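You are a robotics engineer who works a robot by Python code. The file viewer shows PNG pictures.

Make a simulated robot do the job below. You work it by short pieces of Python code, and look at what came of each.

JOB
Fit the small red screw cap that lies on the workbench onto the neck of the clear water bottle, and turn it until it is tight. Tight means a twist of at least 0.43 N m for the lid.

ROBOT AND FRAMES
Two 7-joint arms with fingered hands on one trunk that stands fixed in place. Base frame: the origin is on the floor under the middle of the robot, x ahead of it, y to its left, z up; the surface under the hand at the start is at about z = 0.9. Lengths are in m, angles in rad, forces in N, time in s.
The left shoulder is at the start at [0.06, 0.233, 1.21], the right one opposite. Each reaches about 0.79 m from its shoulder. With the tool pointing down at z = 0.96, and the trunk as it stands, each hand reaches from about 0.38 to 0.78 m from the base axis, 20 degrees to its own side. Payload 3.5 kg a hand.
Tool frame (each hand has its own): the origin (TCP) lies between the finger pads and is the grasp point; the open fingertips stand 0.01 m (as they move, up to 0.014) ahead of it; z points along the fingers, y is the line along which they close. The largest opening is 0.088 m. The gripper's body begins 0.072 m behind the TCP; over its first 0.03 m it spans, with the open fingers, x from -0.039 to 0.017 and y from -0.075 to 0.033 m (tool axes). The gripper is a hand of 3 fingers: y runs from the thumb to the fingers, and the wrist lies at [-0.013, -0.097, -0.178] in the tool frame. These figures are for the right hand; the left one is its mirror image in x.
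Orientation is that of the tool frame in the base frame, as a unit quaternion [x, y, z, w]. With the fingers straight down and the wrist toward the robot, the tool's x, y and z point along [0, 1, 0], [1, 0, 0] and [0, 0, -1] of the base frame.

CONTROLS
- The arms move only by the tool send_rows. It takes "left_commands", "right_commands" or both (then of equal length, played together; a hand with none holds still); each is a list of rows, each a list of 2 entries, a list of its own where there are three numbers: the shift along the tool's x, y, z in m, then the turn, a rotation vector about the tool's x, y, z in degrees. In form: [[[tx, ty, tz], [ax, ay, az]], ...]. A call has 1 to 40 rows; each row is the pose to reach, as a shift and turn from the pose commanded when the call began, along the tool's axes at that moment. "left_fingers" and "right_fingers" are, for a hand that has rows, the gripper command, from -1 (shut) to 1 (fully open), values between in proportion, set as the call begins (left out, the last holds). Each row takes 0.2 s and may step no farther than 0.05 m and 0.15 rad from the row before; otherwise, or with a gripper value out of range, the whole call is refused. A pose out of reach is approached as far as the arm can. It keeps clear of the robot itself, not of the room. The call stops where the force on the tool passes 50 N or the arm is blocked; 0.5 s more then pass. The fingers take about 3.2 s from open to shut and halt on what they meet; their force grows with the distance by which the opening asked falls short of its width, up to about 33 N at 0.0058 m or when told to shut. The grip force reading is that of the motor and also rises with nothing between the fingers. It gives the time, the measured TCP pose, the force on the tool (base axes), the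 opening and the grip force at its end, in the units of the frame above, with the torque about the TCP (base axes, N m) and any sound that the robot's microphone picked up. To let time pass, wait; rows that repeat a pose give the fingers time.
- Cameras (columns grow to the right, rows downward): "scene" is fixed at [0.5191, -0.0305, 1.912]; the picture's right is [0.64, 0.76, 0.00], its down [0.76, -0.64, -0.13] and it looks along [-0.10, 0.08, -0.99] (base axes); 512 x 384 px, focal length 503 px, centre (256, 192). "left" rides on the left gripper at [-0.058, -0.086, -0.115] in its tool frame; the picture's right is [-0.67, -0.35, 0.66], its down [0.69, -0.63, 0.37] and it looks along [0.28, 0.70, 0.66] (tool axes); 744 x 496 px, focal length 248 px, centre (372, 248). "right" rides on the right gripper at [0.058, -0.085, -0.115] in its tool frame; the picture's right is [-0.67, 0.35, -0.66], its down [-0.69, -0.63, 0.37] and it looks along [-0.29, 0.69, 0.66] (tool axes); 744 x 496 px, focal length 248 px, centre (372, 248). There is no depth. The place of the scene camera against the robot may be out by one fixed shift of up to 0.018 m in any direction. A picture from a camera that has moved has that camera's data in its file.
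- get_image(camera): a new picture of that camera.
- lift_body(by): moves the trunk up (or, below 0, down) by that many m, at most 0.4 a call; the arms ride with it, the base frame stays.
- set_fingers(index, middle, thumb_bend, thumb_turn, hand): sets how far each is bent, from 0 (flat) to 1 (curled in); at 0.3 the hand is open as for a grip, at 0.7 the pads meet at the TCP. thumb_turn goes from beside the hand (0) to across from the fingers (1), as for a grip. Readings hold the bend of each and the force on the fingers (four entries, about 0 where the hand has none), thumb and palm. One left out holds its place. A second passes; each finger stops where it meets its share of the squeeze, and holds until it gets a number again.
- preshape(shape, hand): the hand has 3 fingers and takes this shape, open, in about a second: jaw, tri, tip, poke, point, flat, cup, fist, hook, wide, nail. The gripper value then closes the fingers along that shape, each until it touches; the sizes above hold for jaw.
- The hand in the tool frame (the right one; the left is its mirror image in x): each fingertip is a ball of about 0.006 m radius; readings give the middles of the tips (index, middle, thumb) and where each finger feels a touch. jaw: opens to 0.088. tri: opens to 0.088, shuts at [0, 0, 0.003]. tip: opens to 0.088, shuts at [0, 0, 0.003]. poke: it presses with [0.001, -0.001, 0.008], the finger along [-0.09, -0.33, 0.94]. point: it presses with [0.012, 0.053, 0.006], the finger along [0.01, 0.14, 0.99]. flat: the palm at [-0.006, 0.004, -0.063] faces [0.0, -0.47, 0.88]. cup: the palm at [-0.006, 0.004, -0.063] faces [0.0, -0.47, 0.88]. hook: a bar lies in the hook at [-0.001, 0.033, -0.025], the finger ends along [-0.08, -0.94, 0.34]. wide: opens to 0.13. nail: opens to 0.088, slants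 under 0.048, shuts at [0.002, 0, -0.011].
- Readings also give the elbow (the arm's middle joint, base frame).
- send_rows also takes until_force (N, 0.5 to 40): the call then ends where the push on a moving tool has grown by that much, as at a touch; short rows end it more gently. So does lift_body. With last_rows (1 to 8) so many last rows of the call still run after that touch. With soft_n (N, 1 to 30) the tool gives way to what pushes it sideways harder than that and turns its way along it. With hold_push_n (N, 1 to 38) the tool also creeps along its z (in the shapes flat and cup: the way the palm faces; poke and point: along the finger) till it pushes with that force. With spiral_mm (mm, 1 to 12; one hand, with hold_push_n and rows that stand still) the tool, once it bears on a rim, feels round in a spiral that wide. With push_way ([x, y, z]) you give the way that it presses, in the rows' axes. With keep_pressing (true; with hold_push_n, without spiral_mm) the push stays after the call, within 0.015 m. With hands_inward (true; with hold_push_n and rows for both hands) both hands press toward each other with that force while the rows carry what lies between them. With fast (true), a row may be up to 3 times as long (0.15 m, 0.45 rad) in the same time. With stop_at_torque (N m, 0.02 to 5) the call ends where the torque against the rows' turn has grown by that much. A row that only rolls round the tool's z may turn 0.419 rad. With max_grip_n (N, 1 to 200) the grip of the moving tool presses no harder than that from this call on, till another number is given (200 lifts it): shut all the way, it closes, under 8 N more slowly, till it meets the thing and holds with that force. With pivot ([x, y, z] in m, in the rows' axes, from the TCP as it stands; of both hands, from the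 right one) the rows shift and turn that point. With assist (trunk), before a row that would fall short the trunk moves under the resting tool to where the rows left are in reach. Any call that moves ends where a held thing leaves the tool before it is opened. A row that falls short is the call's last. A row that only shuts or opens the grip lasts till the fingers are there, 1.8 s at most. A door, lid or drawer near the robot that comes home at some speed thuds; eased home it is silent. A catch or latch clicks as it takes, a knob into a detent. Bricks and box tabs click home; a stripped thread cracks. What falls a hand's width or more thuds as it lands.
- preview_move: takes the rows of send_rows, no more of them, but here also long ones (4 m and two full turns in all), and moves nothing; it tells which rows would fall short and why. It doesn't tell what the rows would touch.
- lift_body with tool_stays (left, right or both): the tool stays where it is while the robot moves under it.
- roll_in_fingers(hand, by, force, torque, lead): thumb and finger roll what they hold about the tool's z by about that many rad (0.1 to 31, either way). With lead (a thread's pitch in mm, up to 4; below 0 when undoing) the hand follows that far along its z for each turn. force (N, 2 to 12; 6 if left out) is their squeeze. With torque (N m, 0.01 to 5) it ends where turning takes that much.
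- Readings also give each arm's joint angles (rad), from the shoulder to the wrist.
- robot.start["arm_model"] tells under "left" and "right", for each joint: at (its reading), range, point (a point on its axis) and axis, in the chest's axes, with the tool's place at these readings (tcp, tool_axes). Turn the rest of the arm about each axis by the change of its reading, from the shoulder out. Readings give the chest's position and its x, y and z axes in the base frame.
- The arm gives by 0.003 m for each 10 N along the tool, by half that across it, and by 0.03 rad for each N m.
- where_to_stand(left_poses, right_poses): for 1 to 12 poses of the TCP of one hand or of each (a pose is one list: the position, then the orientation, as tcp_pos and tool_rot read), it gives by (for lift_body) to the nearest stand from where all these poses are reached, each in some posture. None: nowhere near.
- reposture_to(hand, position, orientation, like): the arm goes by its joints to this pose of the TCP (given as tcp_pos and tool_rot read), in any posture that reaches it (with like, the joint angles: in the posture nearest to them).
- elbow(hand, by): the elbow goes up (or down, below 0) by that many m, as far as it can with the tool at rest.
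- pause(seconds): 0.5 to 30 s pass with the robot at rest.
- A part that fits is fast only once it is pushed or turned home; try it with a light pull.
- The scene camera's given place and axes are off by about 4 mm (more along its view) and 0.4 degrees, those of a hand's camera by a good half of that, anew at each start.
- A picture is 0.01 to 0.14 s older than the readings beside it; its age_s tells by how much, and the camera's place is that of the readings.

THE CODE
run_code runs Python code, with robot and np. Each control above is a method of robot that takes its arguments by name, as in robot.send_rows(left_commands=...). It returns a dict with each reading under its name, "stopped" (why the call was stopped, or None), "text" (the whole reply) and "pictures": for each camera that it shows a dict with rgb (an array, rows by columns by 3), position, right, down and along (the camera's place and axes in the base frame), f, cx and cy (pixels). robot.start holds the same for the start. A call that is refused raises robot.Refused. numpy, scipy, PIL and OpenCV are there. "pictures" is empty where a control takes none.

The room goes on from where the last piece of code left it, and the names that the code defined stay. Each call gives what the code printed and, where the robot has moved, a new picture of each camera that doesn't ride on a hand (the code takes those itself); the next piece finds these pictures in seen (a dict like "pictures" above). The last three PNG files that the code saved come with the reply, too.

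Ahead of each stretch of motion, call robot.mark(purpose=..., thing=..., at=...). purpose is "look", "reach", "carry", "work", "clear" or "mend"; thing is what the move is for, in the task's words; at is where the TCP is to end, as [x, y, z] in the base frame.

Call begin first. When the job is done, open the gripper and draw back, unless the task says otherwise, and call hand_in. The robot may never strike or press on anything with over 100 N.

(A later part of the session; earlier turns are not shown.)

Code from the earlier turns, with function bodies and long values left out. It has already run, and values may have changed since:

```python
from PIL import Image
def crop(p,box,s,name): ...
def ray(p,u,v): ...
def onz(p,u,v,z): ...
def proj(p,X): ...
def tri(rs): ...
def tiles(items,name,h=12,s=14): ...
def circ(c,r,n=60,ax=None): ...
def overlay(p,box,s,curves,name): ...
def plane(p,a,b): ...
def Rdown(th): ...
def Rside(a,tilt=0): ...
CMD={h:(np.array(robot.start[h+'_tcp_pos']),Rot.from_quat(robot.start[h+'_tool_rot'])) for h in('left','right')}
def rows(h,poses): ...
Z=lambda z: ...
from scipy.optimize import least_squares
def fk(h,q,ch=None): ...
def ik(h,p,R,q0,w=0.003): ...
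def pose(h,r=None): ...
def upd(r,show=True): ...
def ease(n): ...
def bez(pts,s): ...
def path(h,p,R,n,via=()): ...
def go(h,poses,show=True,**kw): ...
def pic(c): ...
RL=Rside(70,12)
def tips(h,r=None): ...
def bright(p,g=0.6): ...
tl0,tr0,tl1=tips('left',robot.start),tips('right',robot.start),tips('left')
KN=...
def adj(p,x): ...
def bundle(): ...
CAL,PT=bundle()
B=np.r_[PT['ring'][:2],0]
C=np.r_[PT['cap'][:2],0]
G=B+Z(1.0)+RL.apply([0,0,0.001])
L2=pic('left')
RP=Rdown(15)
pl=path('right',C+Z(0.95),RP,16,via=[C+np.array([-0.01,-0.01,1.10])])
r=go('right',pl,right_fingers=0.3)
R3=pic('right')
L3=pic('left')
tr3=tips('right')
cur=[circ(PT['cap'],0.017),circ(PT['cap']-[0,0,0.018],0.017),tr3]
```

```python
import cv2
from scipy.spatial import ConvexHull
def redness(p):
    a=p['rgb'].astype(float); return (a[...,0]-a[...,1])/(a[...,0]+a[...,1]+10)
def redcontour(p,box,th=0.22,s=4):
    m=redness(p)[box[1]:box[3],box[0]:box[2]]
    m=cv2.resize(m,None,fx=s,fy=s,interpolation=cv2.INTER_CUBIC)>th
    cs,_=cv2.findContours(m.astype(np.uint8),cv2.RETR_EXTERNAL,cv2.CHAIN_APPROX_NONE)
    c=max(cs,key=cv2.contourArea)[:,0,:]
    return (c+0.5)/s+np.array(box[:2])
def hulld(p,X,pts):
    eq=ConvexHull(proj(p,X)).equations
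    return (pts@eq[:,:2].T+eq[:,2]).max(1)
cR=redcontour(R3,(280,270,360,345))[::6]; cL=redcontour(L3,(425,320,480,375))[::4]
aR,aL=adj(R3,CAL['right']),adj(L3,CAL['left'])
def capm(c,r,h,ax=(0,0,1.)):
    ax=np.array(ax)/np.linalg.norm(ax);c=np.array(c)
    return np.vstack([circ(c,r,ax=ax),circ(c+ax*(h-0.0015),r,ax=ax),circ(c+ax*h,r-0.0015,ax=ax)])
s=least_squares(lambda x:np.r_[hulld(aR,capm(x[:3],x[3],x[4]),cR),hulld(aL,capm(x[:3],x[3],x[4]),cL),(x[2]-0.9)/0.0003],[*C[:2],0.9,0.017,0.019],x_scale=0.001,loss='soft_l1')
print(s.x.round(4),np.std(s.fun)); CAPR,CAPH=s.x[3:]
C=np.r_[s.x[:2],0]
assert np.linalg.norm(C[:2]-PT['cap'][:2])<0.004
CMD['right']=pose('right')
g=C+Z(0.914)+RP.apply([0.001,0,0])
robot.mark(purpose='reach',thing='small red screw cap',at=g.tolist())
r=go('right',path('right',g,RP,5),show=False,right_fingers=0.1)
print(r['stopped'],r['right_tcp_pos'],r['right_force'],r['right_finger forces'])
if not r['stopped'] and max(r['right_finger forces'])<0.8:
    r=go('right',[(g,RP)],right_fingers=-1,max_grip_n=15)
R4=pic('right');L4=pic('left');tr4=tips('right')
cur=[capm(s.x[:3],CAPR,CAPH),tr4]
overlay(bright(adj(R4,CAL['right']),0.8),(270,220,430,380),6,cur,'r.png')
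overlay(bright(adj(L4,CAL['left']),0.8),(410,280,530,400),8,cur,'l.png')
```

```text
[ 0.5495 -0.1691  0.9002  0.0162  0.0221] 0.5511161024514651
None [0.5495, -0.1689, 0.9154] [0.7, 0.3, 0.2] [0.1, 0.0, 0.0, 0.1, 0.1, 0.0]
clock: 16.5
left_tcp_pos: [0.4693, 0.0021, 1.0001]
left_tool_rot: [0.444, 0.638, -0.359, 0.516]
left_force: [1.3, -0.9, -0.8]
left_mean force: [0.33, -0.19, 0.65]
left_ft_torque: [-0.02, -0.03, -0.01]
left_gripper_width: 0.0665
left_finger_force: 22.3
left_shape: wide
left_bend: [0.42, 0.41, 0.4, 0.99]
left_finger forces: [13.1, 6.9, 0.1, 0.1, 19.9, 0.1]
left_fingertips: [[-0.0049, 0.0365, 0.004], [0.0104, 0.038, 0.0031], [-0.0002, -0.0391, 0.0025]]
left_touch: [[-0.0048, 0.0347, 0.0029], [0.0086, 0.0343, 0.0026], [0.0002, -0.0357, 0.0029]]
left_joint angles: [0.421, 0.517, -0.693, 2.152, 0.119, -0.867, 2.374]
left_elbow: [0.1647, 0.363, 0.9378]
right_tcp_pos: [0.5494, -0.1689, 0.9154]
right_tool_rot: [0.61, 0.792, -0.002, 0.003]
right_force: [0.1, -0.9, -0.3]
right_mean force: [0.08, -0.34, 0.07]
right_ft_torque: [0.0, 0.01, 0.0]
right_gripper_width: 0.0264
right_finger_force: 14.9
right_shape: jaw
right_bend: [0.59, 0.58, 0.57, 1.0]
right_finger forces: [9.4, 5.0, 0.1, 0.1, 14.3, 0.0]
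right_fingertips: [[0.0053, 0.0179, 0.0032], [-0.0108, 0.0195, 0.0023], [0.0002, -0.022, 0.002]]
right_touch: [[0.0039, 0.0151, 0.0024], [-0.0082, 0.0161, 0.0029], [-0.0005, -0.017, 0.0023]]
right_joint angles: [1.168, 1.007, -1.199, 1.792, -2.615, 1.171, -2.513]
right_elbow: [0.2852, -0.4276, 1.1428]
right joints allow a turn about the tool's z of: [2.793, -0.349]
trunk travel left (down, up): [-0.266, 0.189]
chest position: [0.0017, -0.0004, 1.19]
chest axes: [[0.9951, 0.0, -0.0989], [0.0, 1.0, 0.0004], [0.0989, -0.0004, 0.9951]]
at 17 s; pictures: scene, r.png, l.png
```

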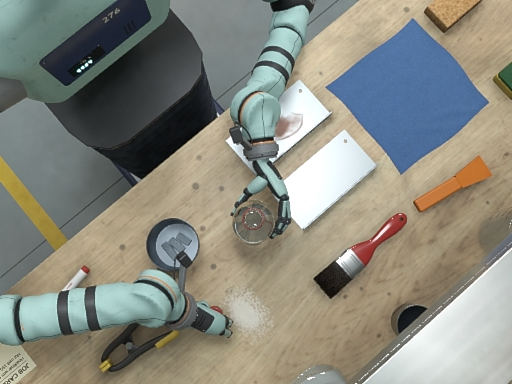

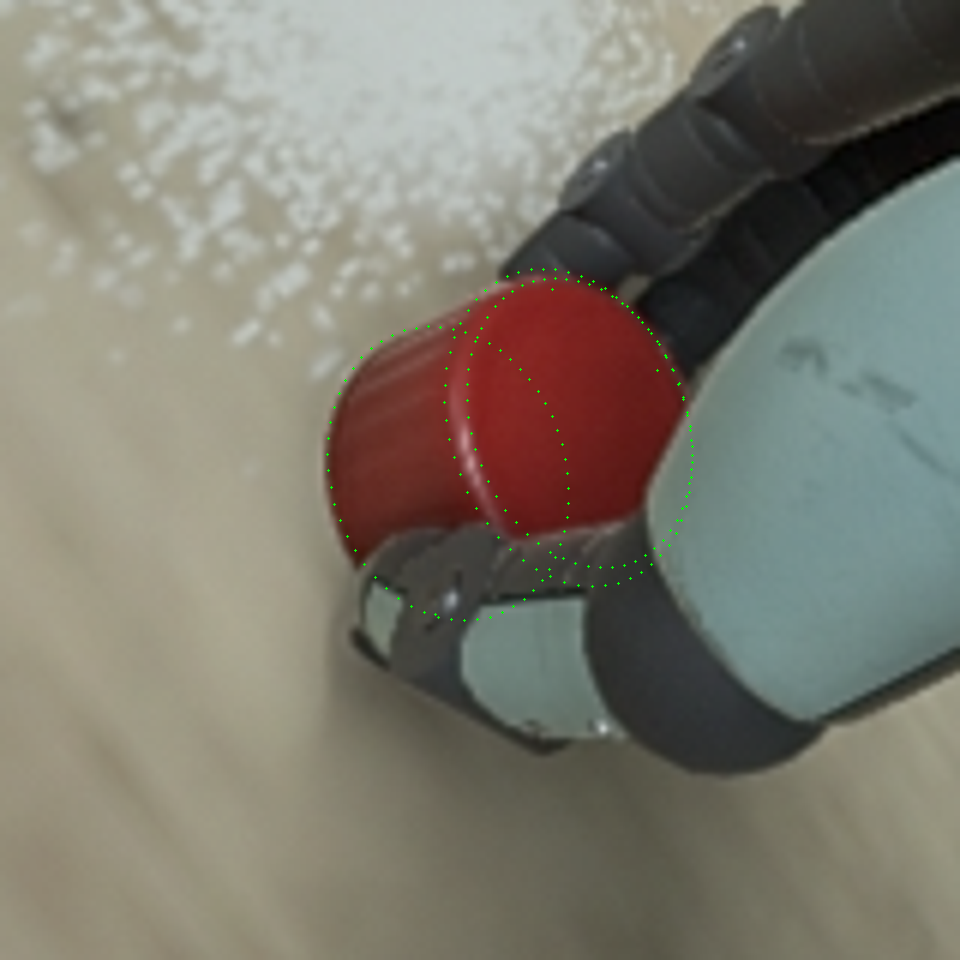

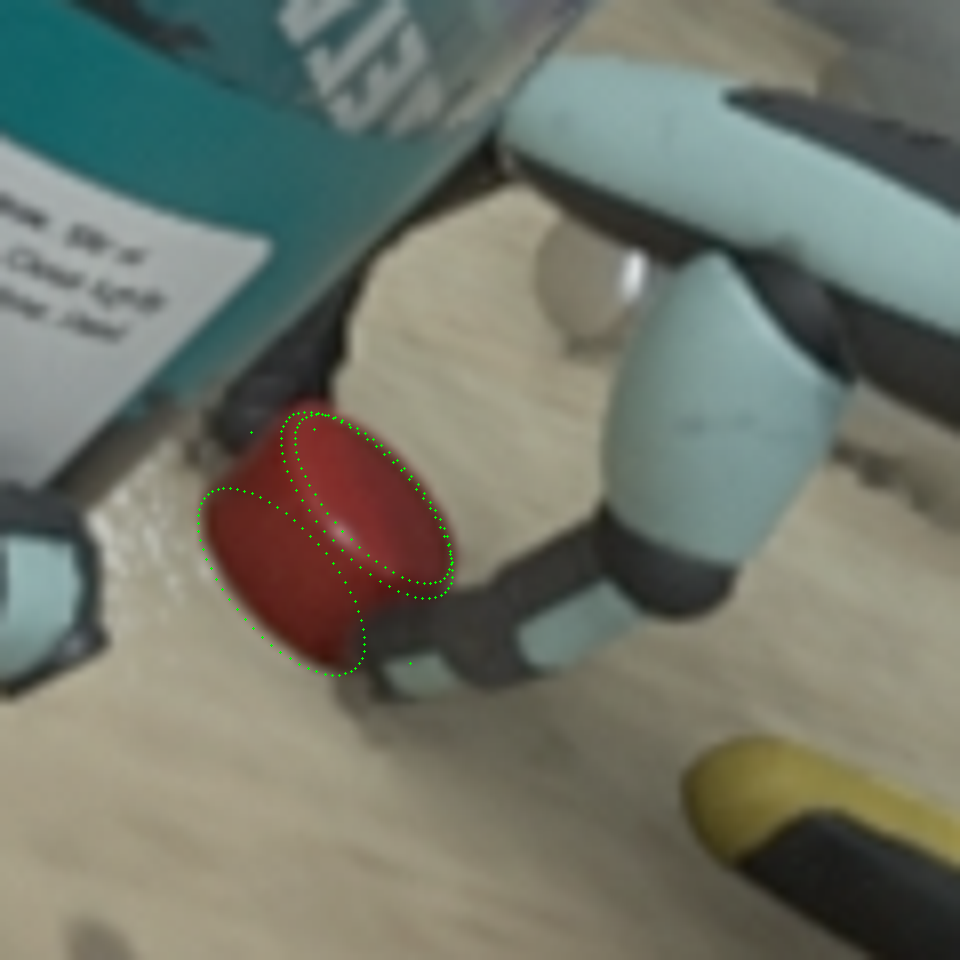

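```python
pg,Rg=pose('right'); CAPT=Rg.inv().apply(s.x[:3]-pg); print('cap bottom in tool',CAPT)
CMD['right']=pose('right')
RS=Rdown(30)
hov=B+Z(1.153)-RS.apply(CAPT)
pl=path('right',hov,RS,19,via=[pg+Z(0.15),pg+np.array([-0.01,0.01,0.33]),hov+Z(0.05)])
for p,R in pl[8:]: print(round(np.linalg.norm((p-B)[:2]),3),round(p[2]-0.0152,3),end=' | ')
pv=robot.preview_move(right_commands=rows('right',pl)); print(pv['text'])
assert 'every row is in reach' in pv['text']
robot.mark(purpose='carry',thing='small red screw cap',at=(hov-Z(0.02)).tolist())
r=go('right',pl)
R5=pic('right');L5=pic('left');tr5=tips('right')
Image.fromarray(L5['rgb']).save('l0.png')
p5,Q5=pose('right')
cur=[capm(p5+Q5.apply(CAPT),CAPR,CAPH),tr5,circ(B+Z(1.119),0.017),circ(B+Z(1.142),0.014)]
overlay(bright(adj(R5,CAL['right']),0.8),(260,230,420,390),6,cur,'r.png')
overlay(bright(adj(L5,CAL['left']),0.8),(470,0,690,160),5,cur,'l.png')
```

```text
cap bottom in tool [-1.40487969e-04 -3.00568926e-06  1.51935263e-02]
0.134 1.141 | 0.112 1.163 | 0.088 1.177 | 0.064 1.184 | 0.042 1.184 | 0.024 1.18 | 0.012 1.173 | 0.004 1.166 | 0.001 1.159 | 0.0 1.155 | 0.0 1.153 | every row is in reach
right fingertips at the last pose, as now bent (base frame): [[0.484, 0.013, 1.165], [0.492, 0.001, 1.165], [0.453, -0.011, 1.166]]
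clock: 20.6
left_tcp_pos: [0.4693, 0.0023, 1.0001]
left_tool_rot: [0.445, 0.637, -0.36, 0.516]
left_force: [0.8, -0.3, -0.7]
left_ft_torque: [-0.01, -0.03, -0.02]
left_gripper_width: 0.0664
left_finger_force: 21.8
left_shape: wide
left_bend: [0.42, 0.41, 0.41, 0.99]
left_finger forces: [13.0, 6.8, 0.0, 0.0, 19.9, 0.0]
left_fingertips: [[-0.0049, 0.0365, 0.004], [0.0104, 0.038, 0.0031], [-0.0002, -0.0391, 0.0025]]
left_touch: [[-0.0051, 0.0351, 0.0029], [0.0088, 0.0338, 0.0026], [0.0002, -0.0366, 0.0035]]
left_joint angles: [0.421, 0.517, -0.695, 2.15, 0.119, -0.864, 2.372]
left_elbow: [0.1658, 0.3621, 0.9396]
right_tcp_pos: [0.471, 0.0009, 1.1683]
right_tool_rot: [0.499, 0.866, 0.002, -0.001]
right_force: [0.1, 0.6, -0.7]
right_ft_torque: [-0.03, -0.01, 0.03]
right_gripper_width: 0.0253
right_finger_force: 14.8
right_shape: jaw
right_bend: [0.59, 0.59, 0.57, 1.0]
right_finger forces: [9.3, 5.6, 0.0, 0.1, 14.6, 0.0]
right_fingertips: [[0.0053, 0.0179, 0.0032], [-0.0101, 0.018, 0.0031], [0.0004, -0.0216, 0.0031]]
right_touch: [[0.0034, 0.0146, 0.003], [-0.0078, 0.0151, 0.0029], [0.0001, -0.0177, 0.0027]]
right_joint angles: [1.798, 0.833, -1.112, 1.861, -2.25, 1.606, -2.665]
right_elbow: [0.3313, -0.3378, 1.2916]
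right joints allow a turn about the tool's z of: [2.443, -0.349]
trunk travel left (down, up): [-0.266, 0.189]
chest position: [0.0016, 0.0, 1.1906]
chest axes: [[0.9952, 0.0, -0.0983], [0.0, 1.0, 0.0001], [0.0983, -0.0001, 0.9952]]
at 21 s; pictures: scene, l0.png, r.png, l.png
```

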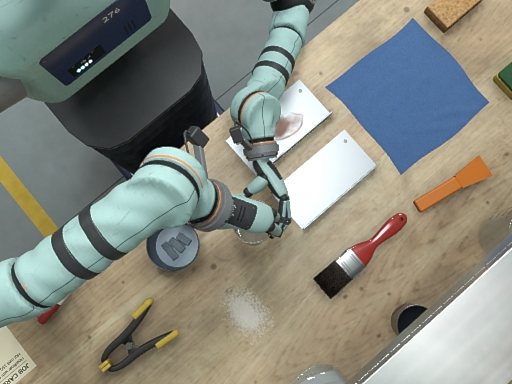

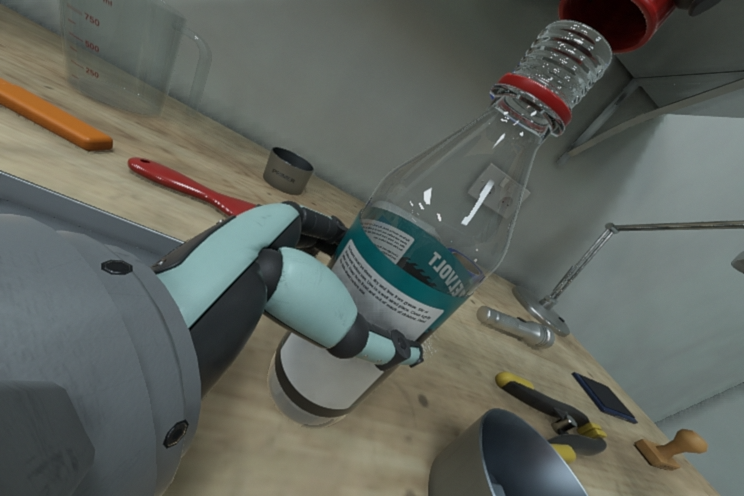

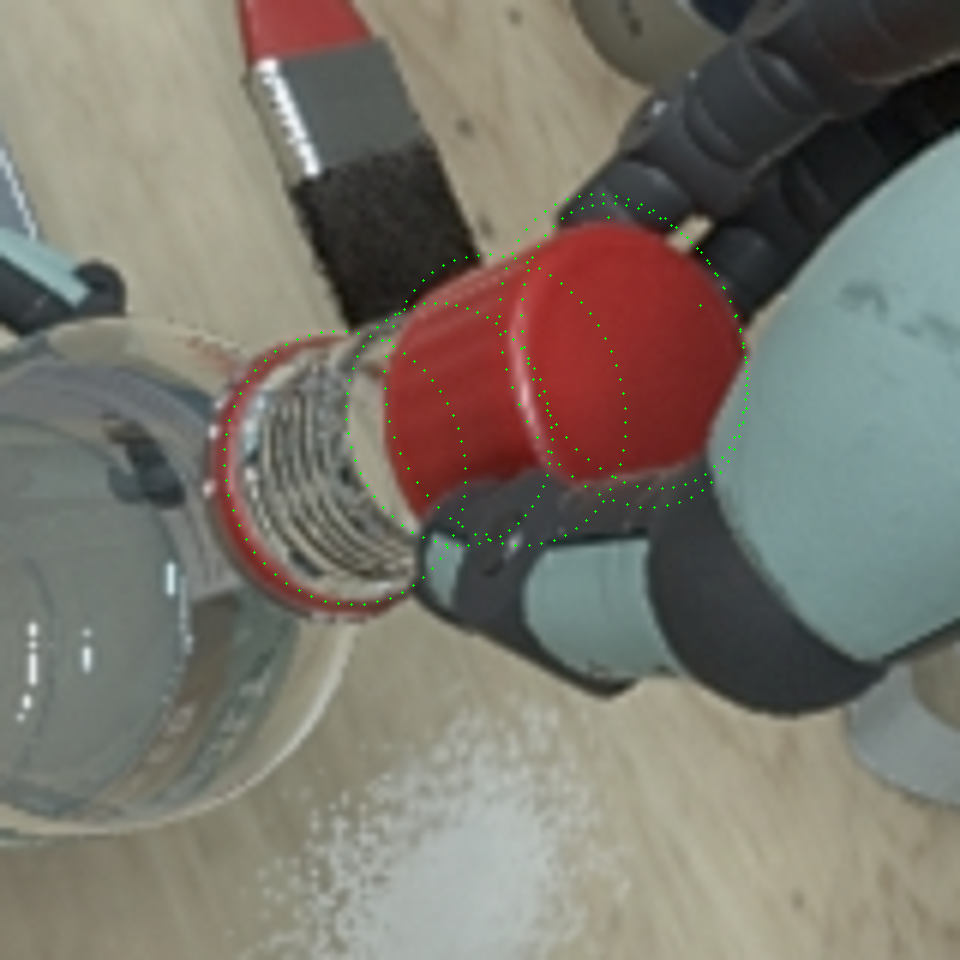

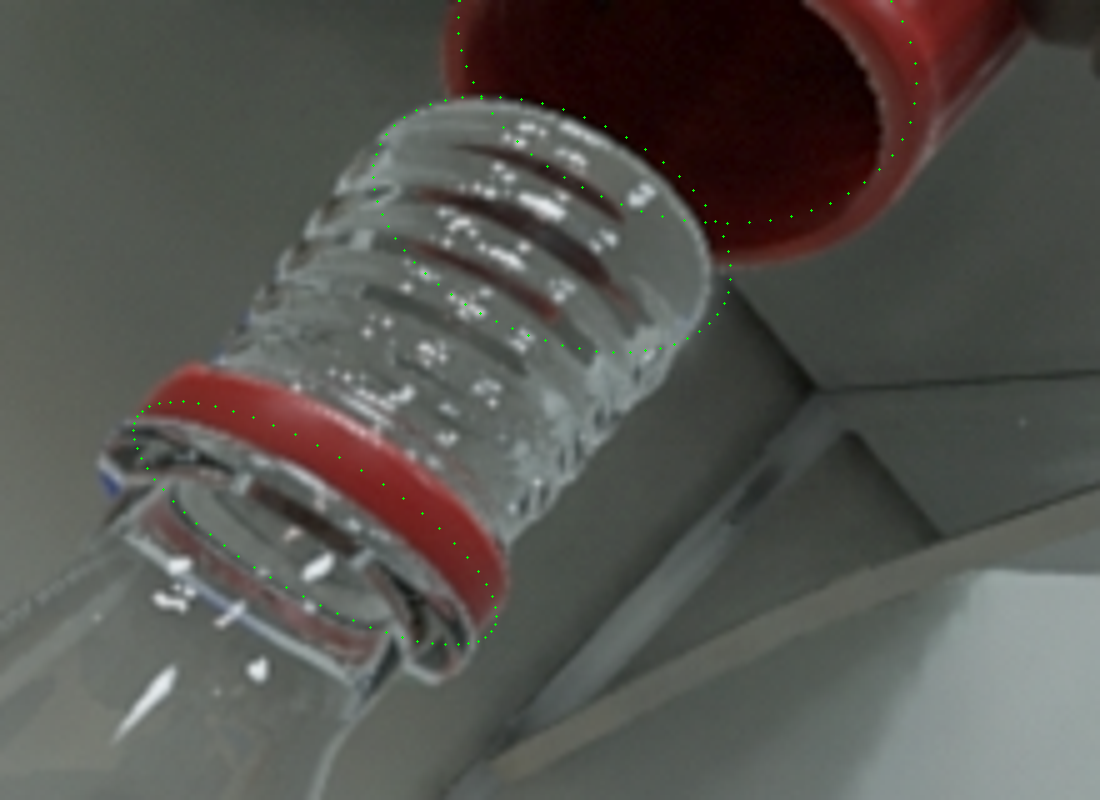

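```python
aR,aL=adj(R5,CAL['right']),adj(L5,CAL['left'])
oR=lambda a:np.array(a)/6+[260,230]; oL=lambda a:np.array(a)/5+[470,0]
c=redcontour(R5,(320,260,392,322),th=0.2); z=(c-[260,230])*6
capR=c[((z[:,0]<425)&(z[:,1]<505))|((z[:,1]<345))][::5]
c=redcontour(L5,(550,0,690,60),th=0.17); z=(c-[470,0])*5
capL=c[((z[:,0]<460)&(z[:,1]>10)&(z[:,1]<85))|((z[:,0]>735)&(z[:,1]>50)&(z[:,0]+z[:,1]>985))][::8]
ringR=oR([(330,337),(290,342),(255,362),(228,395),(211,440),(211,490),(224,535),(250,575),(290,605),(340,618),(385,612)])
ringL=oL([(143,408),(165,383),(195,364),(250,375),(310,396),(370,426),(430,468),(480,518),(507,565),(498,605),(478,630)])
neckL=oL([(385,140),(410,114),(450,99),(500,99),(550,110),(600,131),(650,167),(690,212),(710,260),(706,300)])
def ringm(c,r,h): return np.vstack([circ(c,r),circ(np.array(c)+Z(h),r)])
def f(x):
    cm=capm(x[:3],x[3],x[4],(x[5],x[6],1)); rm=ringm(x[7:10],x[10],x[11]); nm=ringm([x[7],x[8],x[12]-0.005],x[13],0.005)
    return np.r_[hulld(aR,cm,capR),hulld(aL,cm,capL)*0.7,2*hulld(aR,rm,ringR),1.5*hulld(aL,rm,ringL),1.5*hulld(aL,nm,neckL),(x[4]-0.0215)/0.001]
x0=np.r_[p5+Q5.apply(CAPT),CAPR,CAPH,0,0,B[:2],1.117,0.017,0.004,1.142,0.013]
s5=least_squares(f,x0,x_scale=[.001]*5+[.03]*2+[.001]*7,loss='soft_l1');x=s5.x
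print('cap',x[:7].round(4),'ring',x[7:12].round(4),'neck',x[12:].round(4),np.std(s5.fun))
print('sd',(np.sqrt(np.diag(np.linalg.inv(s5.jac.T@s5.jac)))).round(4))
print('cap in tool',Q5.inv().apply(x[:3]-p5).round(4),Q5.inv().apply([x[5],x[6],1]).round(3))
cur=[capm(x[:3],x[3],x[4],(x[5],x[6],1)),ringm(x[7:10],x[10],x[11]),circ([x[7],x[8],x[12]],x[13])]
overlay(bright(aR,0.8),(260,230,420,390),6,cur,'r.png')
overlay(bright(aL,0.8),(470,0,690,160),5,cur,'l.png')
overlay(aL,(250,0,690,440),2,cur+[circ([x[7],x[8],z_],0.0372) for z_ in(0.903,1.035)],'l0.png')
```

```text
cap [ 4.7070e-01 -5.0000e-04  1.1508e+00  1.6200e-02  2.4100e-02  7.4000e-02
 -5.8500e-02] ring [4.7320e-01 1.0000e-04 1.1098e+00 1.7100e-02 1.2300e-02] neck [1.1431 0.0136] 0.9161432334331925
sd [0.0006 0.0002 0.0003 0.0002 0.0006 0.0524 0.019  0.0007 0.0004 0.0012
 0.0002 0.0014 0.0004 0.0002]
cap in tool [-0.0011 -0.0011  0.0175] [-0.084  0.037 -1.   ]
at 21 s; pictures: r.png, l.png, l0.png
```

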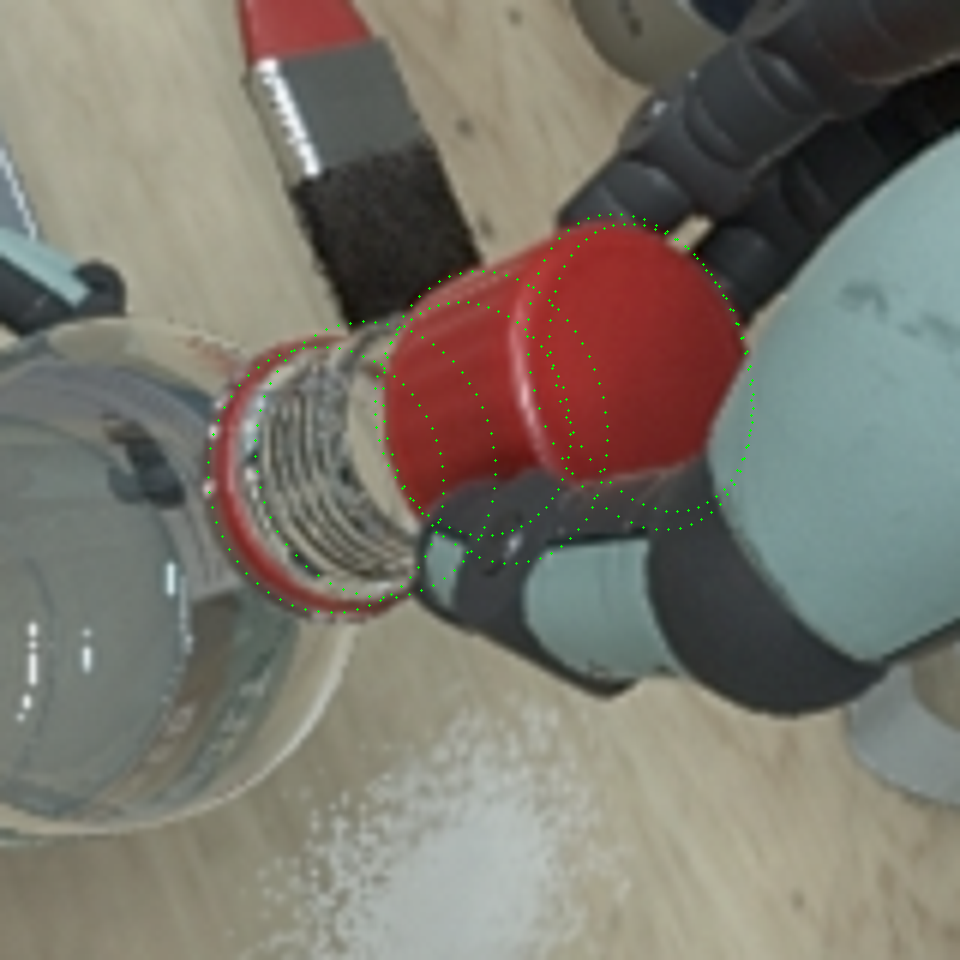

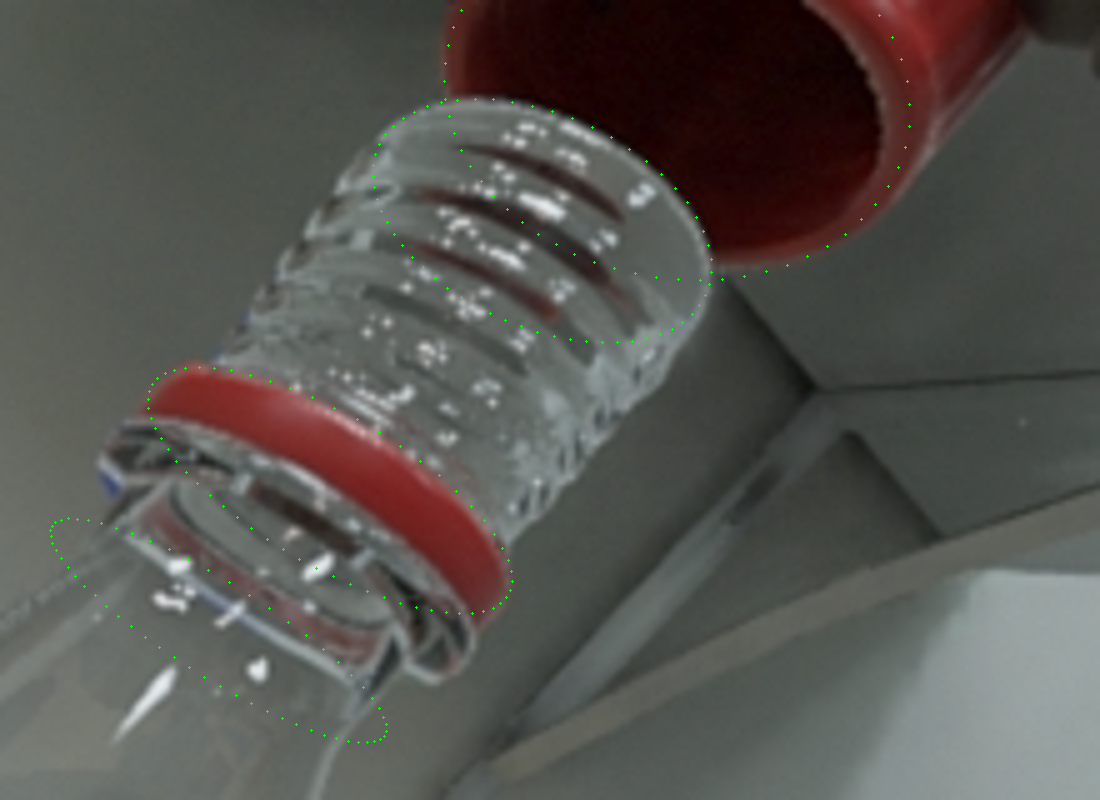

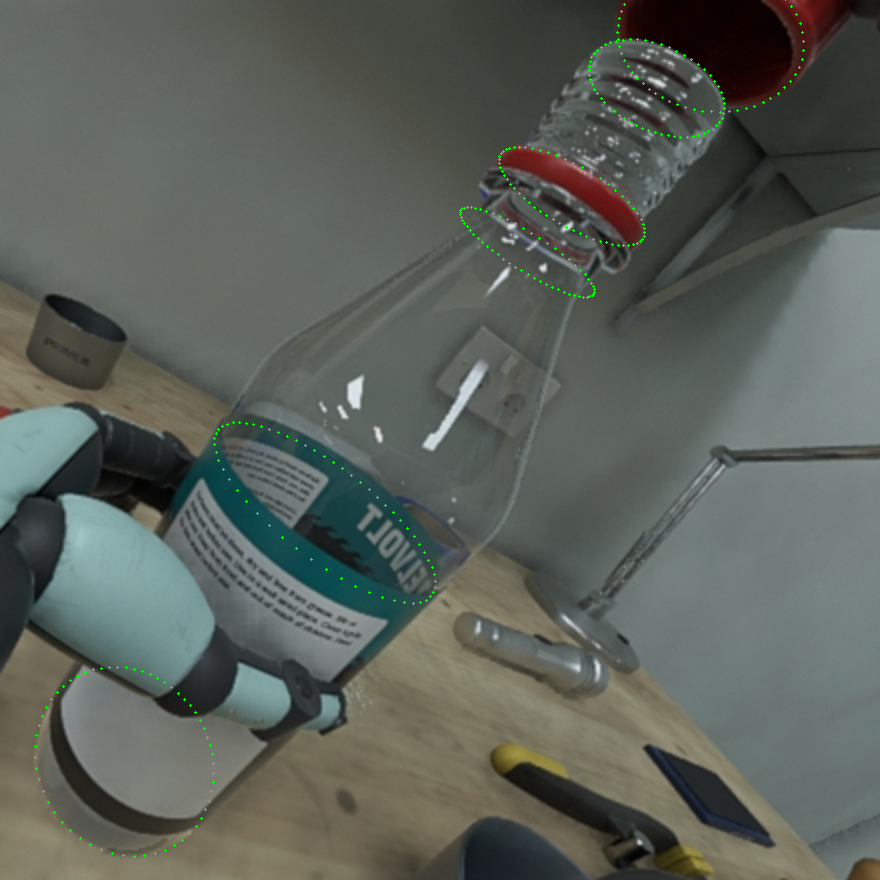

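```python
ringLb=oL([(150,416),(190,418),(250,433),(310,459),(365,493),(415,536),(455,585),(474,622)])
ringLt=oL([(195,364),(250,375),(310,396),(370,426),(430,468),(480,518),(505,558)])
inL=oL([(803,0),(832,22),(860,55),(878,95),(882,130),(876,165),(858,196),(830,220),(790,238),(745,245),(466,60),(470,20)])
neckR=oR([(346,400),(346,430),(354,465),(372,497),(395,522),(415,535)])
def f(x):
    aL_=dict(aL);aL_['position']=aL['position']+x[14:17]
    ax=(x[5],x[6],1)
    cm=capm(x[:3],x[3],x[4],ax); rm=ringm(x[7:10],x[10],x[11]); 
    return np.r_[hulld(aR,cm,capR),hulld(aL_,cm,capL)*0.7,2*hulld(aR,rm,ringR),1.5*hulld(aL_,circ(x[7:10],x[10]),ringLb),1.5*hulld(aL_,circ(x[7:10]+Z(x[11]),x[10]),ringLt),
      1.5*hulld(aL_,circ([x[7],x[8],x[12]],x[13]),neckL),1.2*hulld(aL_,circ(x[:3],x[17],ax=ax),inL),1.0*hulld(aR,circ([x[7],x[8],x[12]],x[18]),neckR),
      (x[4]-0.0215)/0.0007,x[5:7]/0.03,x[14:17]/0.0015,(x[13]-x[18]-0.001)/0.0007]
x0=np.r_[p5+Q5.apply(CAPT),CAPR,CAPH,0,0,B[:2],1.117,0.017,0.004,1.142,0.013,0,0,0,0.014,0.012]
s5=least_squares(f,x0,x_scale=[.001]*5+[.03]*2+[.001]*12,loss='soft_l1');x=s5.x
np.set_printoptions(suppress=True,linewidth=160)
print('cap',x[:7].round(4),'ring',x[7:12].round(4),'neck',x[12:14].round(4),x[14:].round(4),np.std(s5.fun))
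cov=np.linalg.inv(s5.jac.T@s5.jac);print('sd',np.sqrt(np.diag(cov)).round(4))
print('offset neck-cap',(x[7:9]-x[:2]).round(4),np.sqrt(cov[0,0]+cov[7,7]-2*cov[0,7]),'gap',x[2]-x[12])
print('cap in tool',Q5.inv().apply(x[:3]-p5).round(4),Q5.inv().apply([x[5],x[6],1]).round(3))
aL_=dict(aL);aL_['position']=aL['position']+x[14:17]
cur=[capm(x[:3],x[3],x[4],(x[5],x[6],1)),ringm(x[7:10],x[10],x[11]),circ([x[7],x[8],x[12]],x[13]),circ(x[:3],x[17],ax=(x[5],x[6],1))]
overlay(bright(aR,0.8),(260,230,420,390),6,cur,'r.png')
overlay(bright(aL_,0.6),(470,0,690,160),5,cur,'l.png')
```

```text
cap [ 0.4699 -0.0022  1.1535  0.0171  0.022   0.0099 -0.0145] ring [0.4686 0.0003 1.1189 0.0171 0.0035] neck [1.1433 0.0136] [-0.0045  0.0001  0.0003  0.0155  0.013 ] 0.7532586745549248
sd [0.0009 0.0002 0.0012 0.0002 0.0006 0.0135 0.0117 0.0009 0.0002 0.0013 0.0003 0.0001 0.0013 0.0003 0.0015 0.0008 0.0015 0.0002 0.0004]
offset neck-cap [-0.0013  0.0026] 0.00037663713716623825 gap 0.010250094069935711
cap in tool [-0.0022 -0.0025  0.0147] [-0.014  0.004 -1.   ]
at 21 s; pictures: r.png, l.png
```

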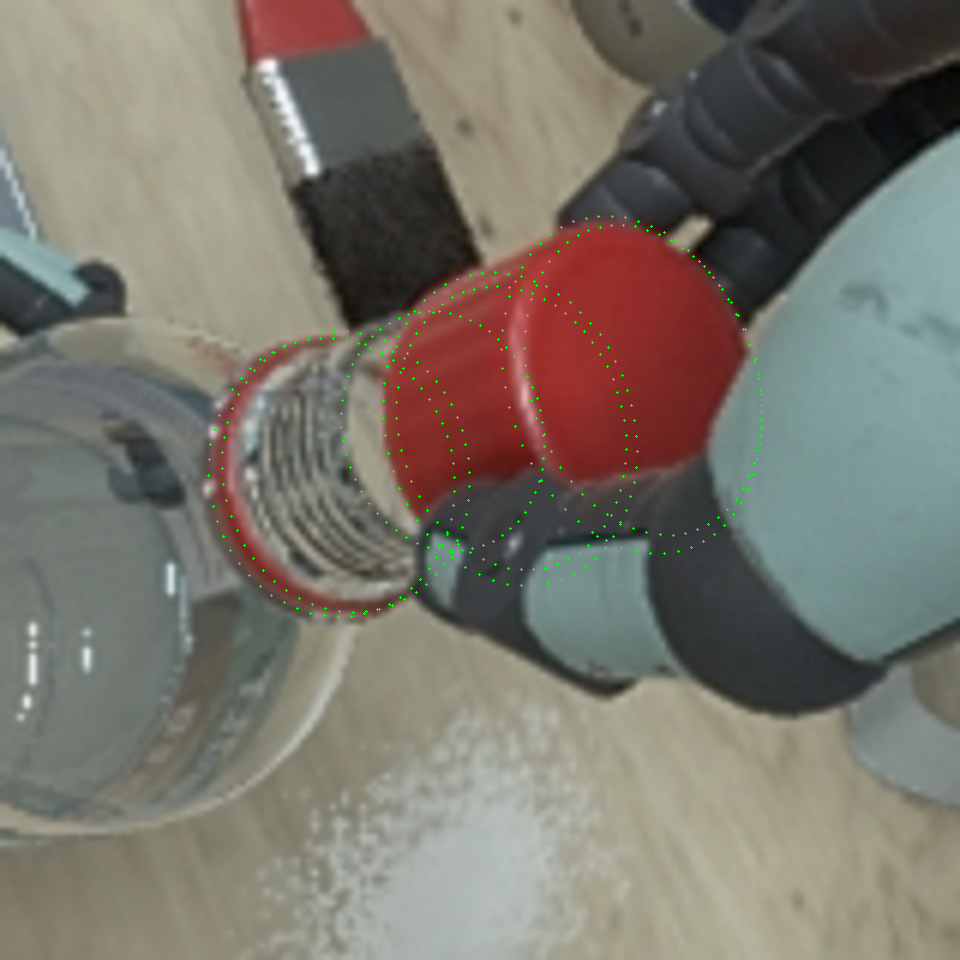

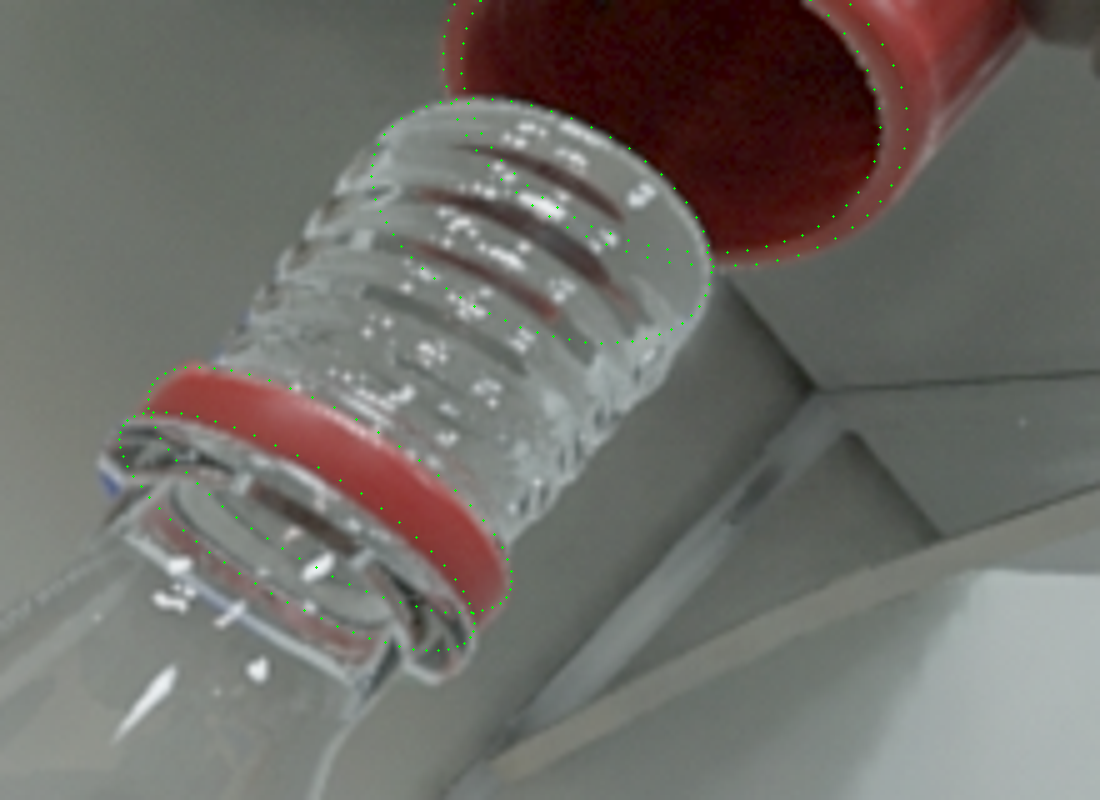

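```python
CMD['right']=pose('right')
p0=CMD['right'][0]; d=np.array([-0.0007,0.0022,0])
dz=np.r_[np.arange(1,11)*0.002,0.02+np.arange(1,11)*0.0013]
pl=[(p0+d*min(1,(i+1)/2)-Z(z_),RS) for i,z_ in enumerate(dz)]
robot.mark(purpose='carry',thing='small red screw cap',at=(p0+d-Z(0.027)).tolist())
r=go('right',pl,until_force=3)
def look(tag=''):
    a,b=pic('right'),pic('left')
    crop(bright(a,0.8),(240,210,440,410),4,'r.png'); crop(bright(b,0.7),(450,0,700,200),4,'l.png'); return a,b
R6,L6=look()
```

```text
clock: 24.6
left_tcp_pos: [0.4702, 0.0022, 1.0001]
left_tool_rot: [0.445, 0.637, -0.36, 0.516]
left_force: [0.8, -1.0, -0.4]
left_ft_torque: [0.0, -0.07, 0.0]
left_gripper_width: 0.0664
left_finger_force: 21.9
left_shape: wide
left_bend: [0.42, 0.41, 0.41, 0.99]
left_finger forces: [13.1, 7.0, 0.0, 0.0, 20.0, 0.0]
left_fingertips: [[-0.0049, 0.0365, 0.004], [0.0104, 0.038, 0.0031], [-0.0002, -0.0391, 0.0025]]
left_touch: [[-0.0049, 0.0335, 0.0035], [0.0088, 0.0344, 0.0033], [-0.0003, -0.0361, 0.0034]]
left_joint angles: [0.422, 0.517, -0.695, 2.15, 0.12, -0.864, 2.372]
left_elbow: [0.1653, 0.3585, 0.9348]
right_tcp_pos: [0.4702, 0.0031, 1.1429]
right_tool_rot: [0.498, 0.867, -0.002, -0.001]
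right_force: [-1.2, 1.2, 1.1]
right_ft_torque: [0.03, -0.02, 0.01]
right_gripper_width: 0.0255
right_finger_force: 15.7
right_shape: jaw
right_bend: [0.59, 0.59, 0.57, 1.0]
right_finger forces: [9.6, 5.6, 0.0, 0.0, 15.2, 0.1]
right_fingertips: [[0.0053, 0.0179, 0.0032], [-0.0101, 0.018, 0.0031], [0.0004, -0.0216, 0.0031]]
right_touch: [[0.0043, 0.0151, 0.0032], [-0.0078, 0.0151, 0.0032], [-0.0001, -0.0175, 0.0032]]
right_joint angles: [1.747, 0.813, -1.124, 1.887, -2.302, 1.595, -2.635]
right_elbow: [0.3366, -0.3342, 1.2754]
right joints allow a turn about the tool's z of: [2.618, -0.349]
trunk travel left (down, up): [-0.265, 0.189]
chest position: [0.002, 0.0003, 1.1894]
chest axes: [[0.9951, 0.0, -0.0986], [0.0, 1.0, -0.0002], [0.0986, 0.0002, 0.9951]]
stopped in row 17 (right hand): the force on the tool changed by as much as was asked; the commanded pose now lies on the row's line, as far along as the tool got
at 25 s; pictures: scene, r.png, l.png
```

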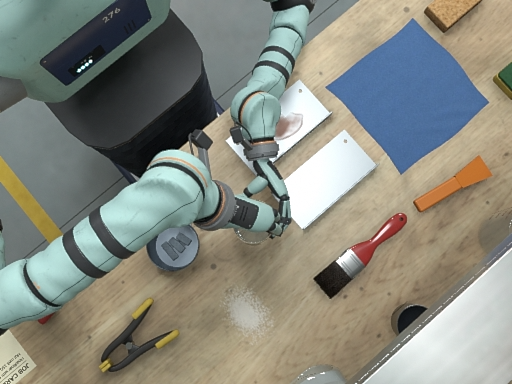

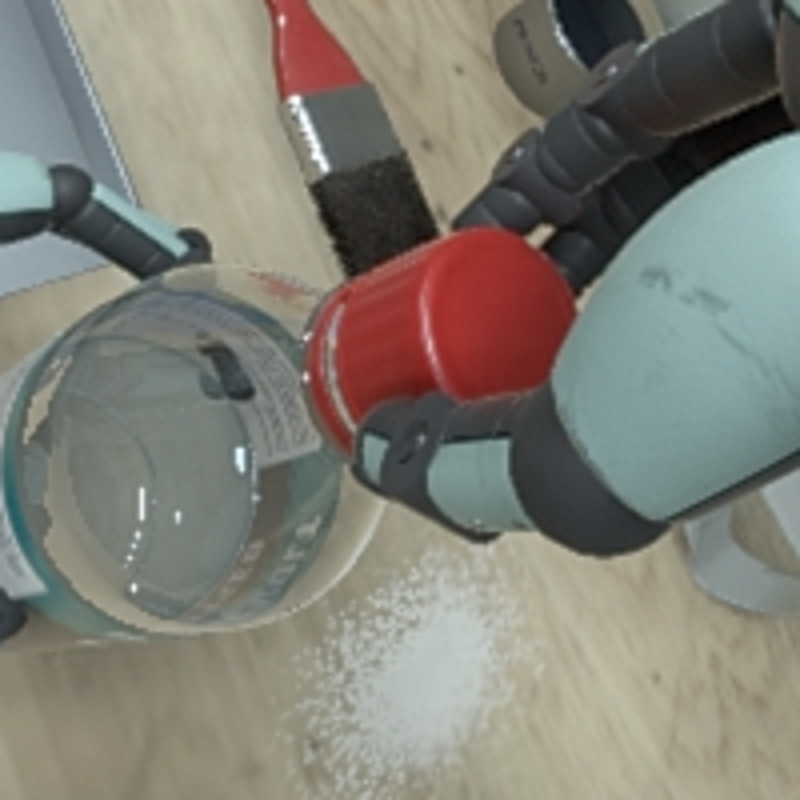

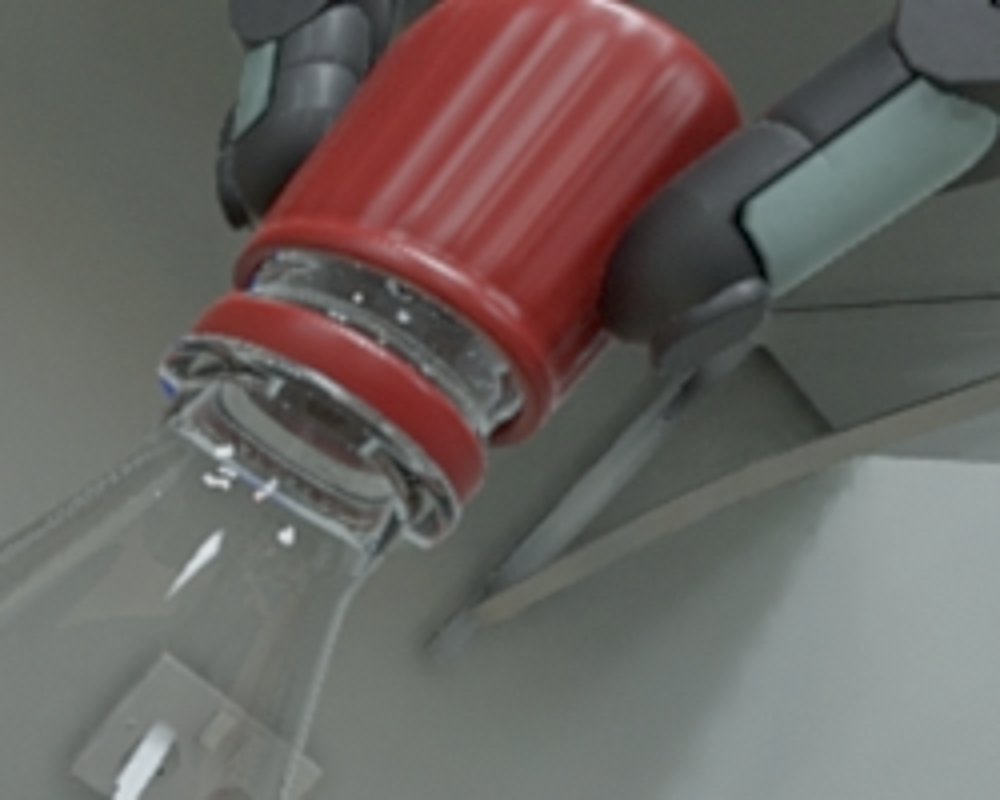

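```python
o4=lambda a:np.array(a)/4+[450,0]
aL=adj(L6,CAL['left']);aL['position']=aL['position']+s5.x[14:17]
edge=o4([(236,275),(245,250),(262,226),(300,168),(345,103),(395,36),(625,0),(670,22),(712,62),(738,108),(600,345),(580,370),(548,418),(525,437),(500,444)])
inner=o4([(255,275),(272,252),(305,249),(350,258),(400,277),(450,308),(495,350),(522,392),(515,420)])
ff=lambda x:np.r_[hulld(aL,capm(x[:3],0.0169,0.022,(x[3],x[4],1)),edge),hulld(aL,circ(x[:3],x[5],ax=(x[3],x[4],1)),inner)]
s6=least_squares(ff,[0.4686,0.0003,1.128,0,0,0.0155],x_scale=[.001]*3+[.03]*2+[.001]);print(s6.x.round(4),np.std(s6.fun))
assert np.hypot(*s6.x[3:5])<0.06
PIV=[-0.0021,-0.0016,0]
def turnrows(deg,n): return [[[0,0,0],[0,0,float(deg*s_)]] for s_ in ease(n)]
rw=turnrows(135,15)
pv=robot.preview_move(right_commands=rw);print(pv['text'])
assert 'every row is in reach' in pv['text']
robot.mark(purpose='work',thing='small red screw cap',at=pose('right')[0].tolist())
r=upd(robot.send_rows(right_commands=rw,pivot=PIV,hold_push_n=4,stop_at_torque=0.3))
R7,L7=look()
```

```text
[ 0.4674  0.0009  1.127   0.0243 -0.0018  0.0152] 0.615930428030035
every row is in reach
right fingertips at the last pose, as now bent (base frame): [[0.47, -0.017, 1.139], [0.456, -0.013, 1.139], [0.476, 0.023, 1.138]]
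clock: 27.9
left_tcp_pos: [0.4694, 0.0027, 0.9993]
left_tool_rot: [0.445, 0.637, -0.36, 0.516]
left_force: [0.7, -1.8, -0.4]
left_ft_torque: [0.01, -0.03, -0.06]
left_gripper_width: 0.0658
left_finger_force: 21.7
left_shape: wide
left_bend: [0.42, 0.41, 0.41, 0.99]
left_finger forces: [12.8, 6.7, 0.0, 0.1, 20.1, 0.0]
left_fingertips: [[-0.0049, 0.0365, 0.004], [0.0104, 0.038, 0.0031], [-0.0002, -0.0391, 0.0025]]
left_touch: [[-0.0045, 0.034, 0.0022], [0.0091, 0.0337, 0.0025], [-0.0005, -0.0357, 0.0032]]
left_joint angles: [0.422, 0.518, -0.695, 2.15, 0.12, -0.864, 2.372]
left_elbow: [0.1653, 0.3585, 0.9348]
right_tcp_pos: [0.4724, -0.0011, 1.1399]
right_tool_rot: [0.991, -0.131, 0.001, 0.002]
right_force: [0.8, 0.3, 2.8]
right_ft_torque: [0.02, -0.01, 0.05]
right_gripper_width: 0.0259
right_finger_force: 14.6
right_shape: jaw
right_bend: [0.6, 0.59, 0.56, 1.0]
right_finger forces: [9.1, 5.9, 0.0, 0.1, 15.5, 0.0]
right_fingertips: [[0.0053, 0.0169, 0.0034], [-0.0101, 0.018, 0.0031], [0.0004, -0.0216, 0.0031]]
right_touch: [[0.004, 0.0138, 0.0039], [-0.0081, 0.0146, 0.0035], [-0.0002, -0.0181, 0.0024]]
right_joint angles: [2.204, 0.248, -1.787, 0.983, -2.276, 2.81, -1.557]
right_elbow: [0.3131, -0.1365, 1.3419]
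right joints allow a turn about the tool's z of: [0.349, -2.618]
trunk travel left (down, up): [-0.265, 0.189]
chest position: [0.0023, 0.0009, 1.1885]
chest axes: [[0.9951, -0.0001, -0.0986], [0.0, 1.0, -0.0009], [0.0986, 0.0009, 0.9951]]
at 28 s; pictures: scene, r.png, l.png
```

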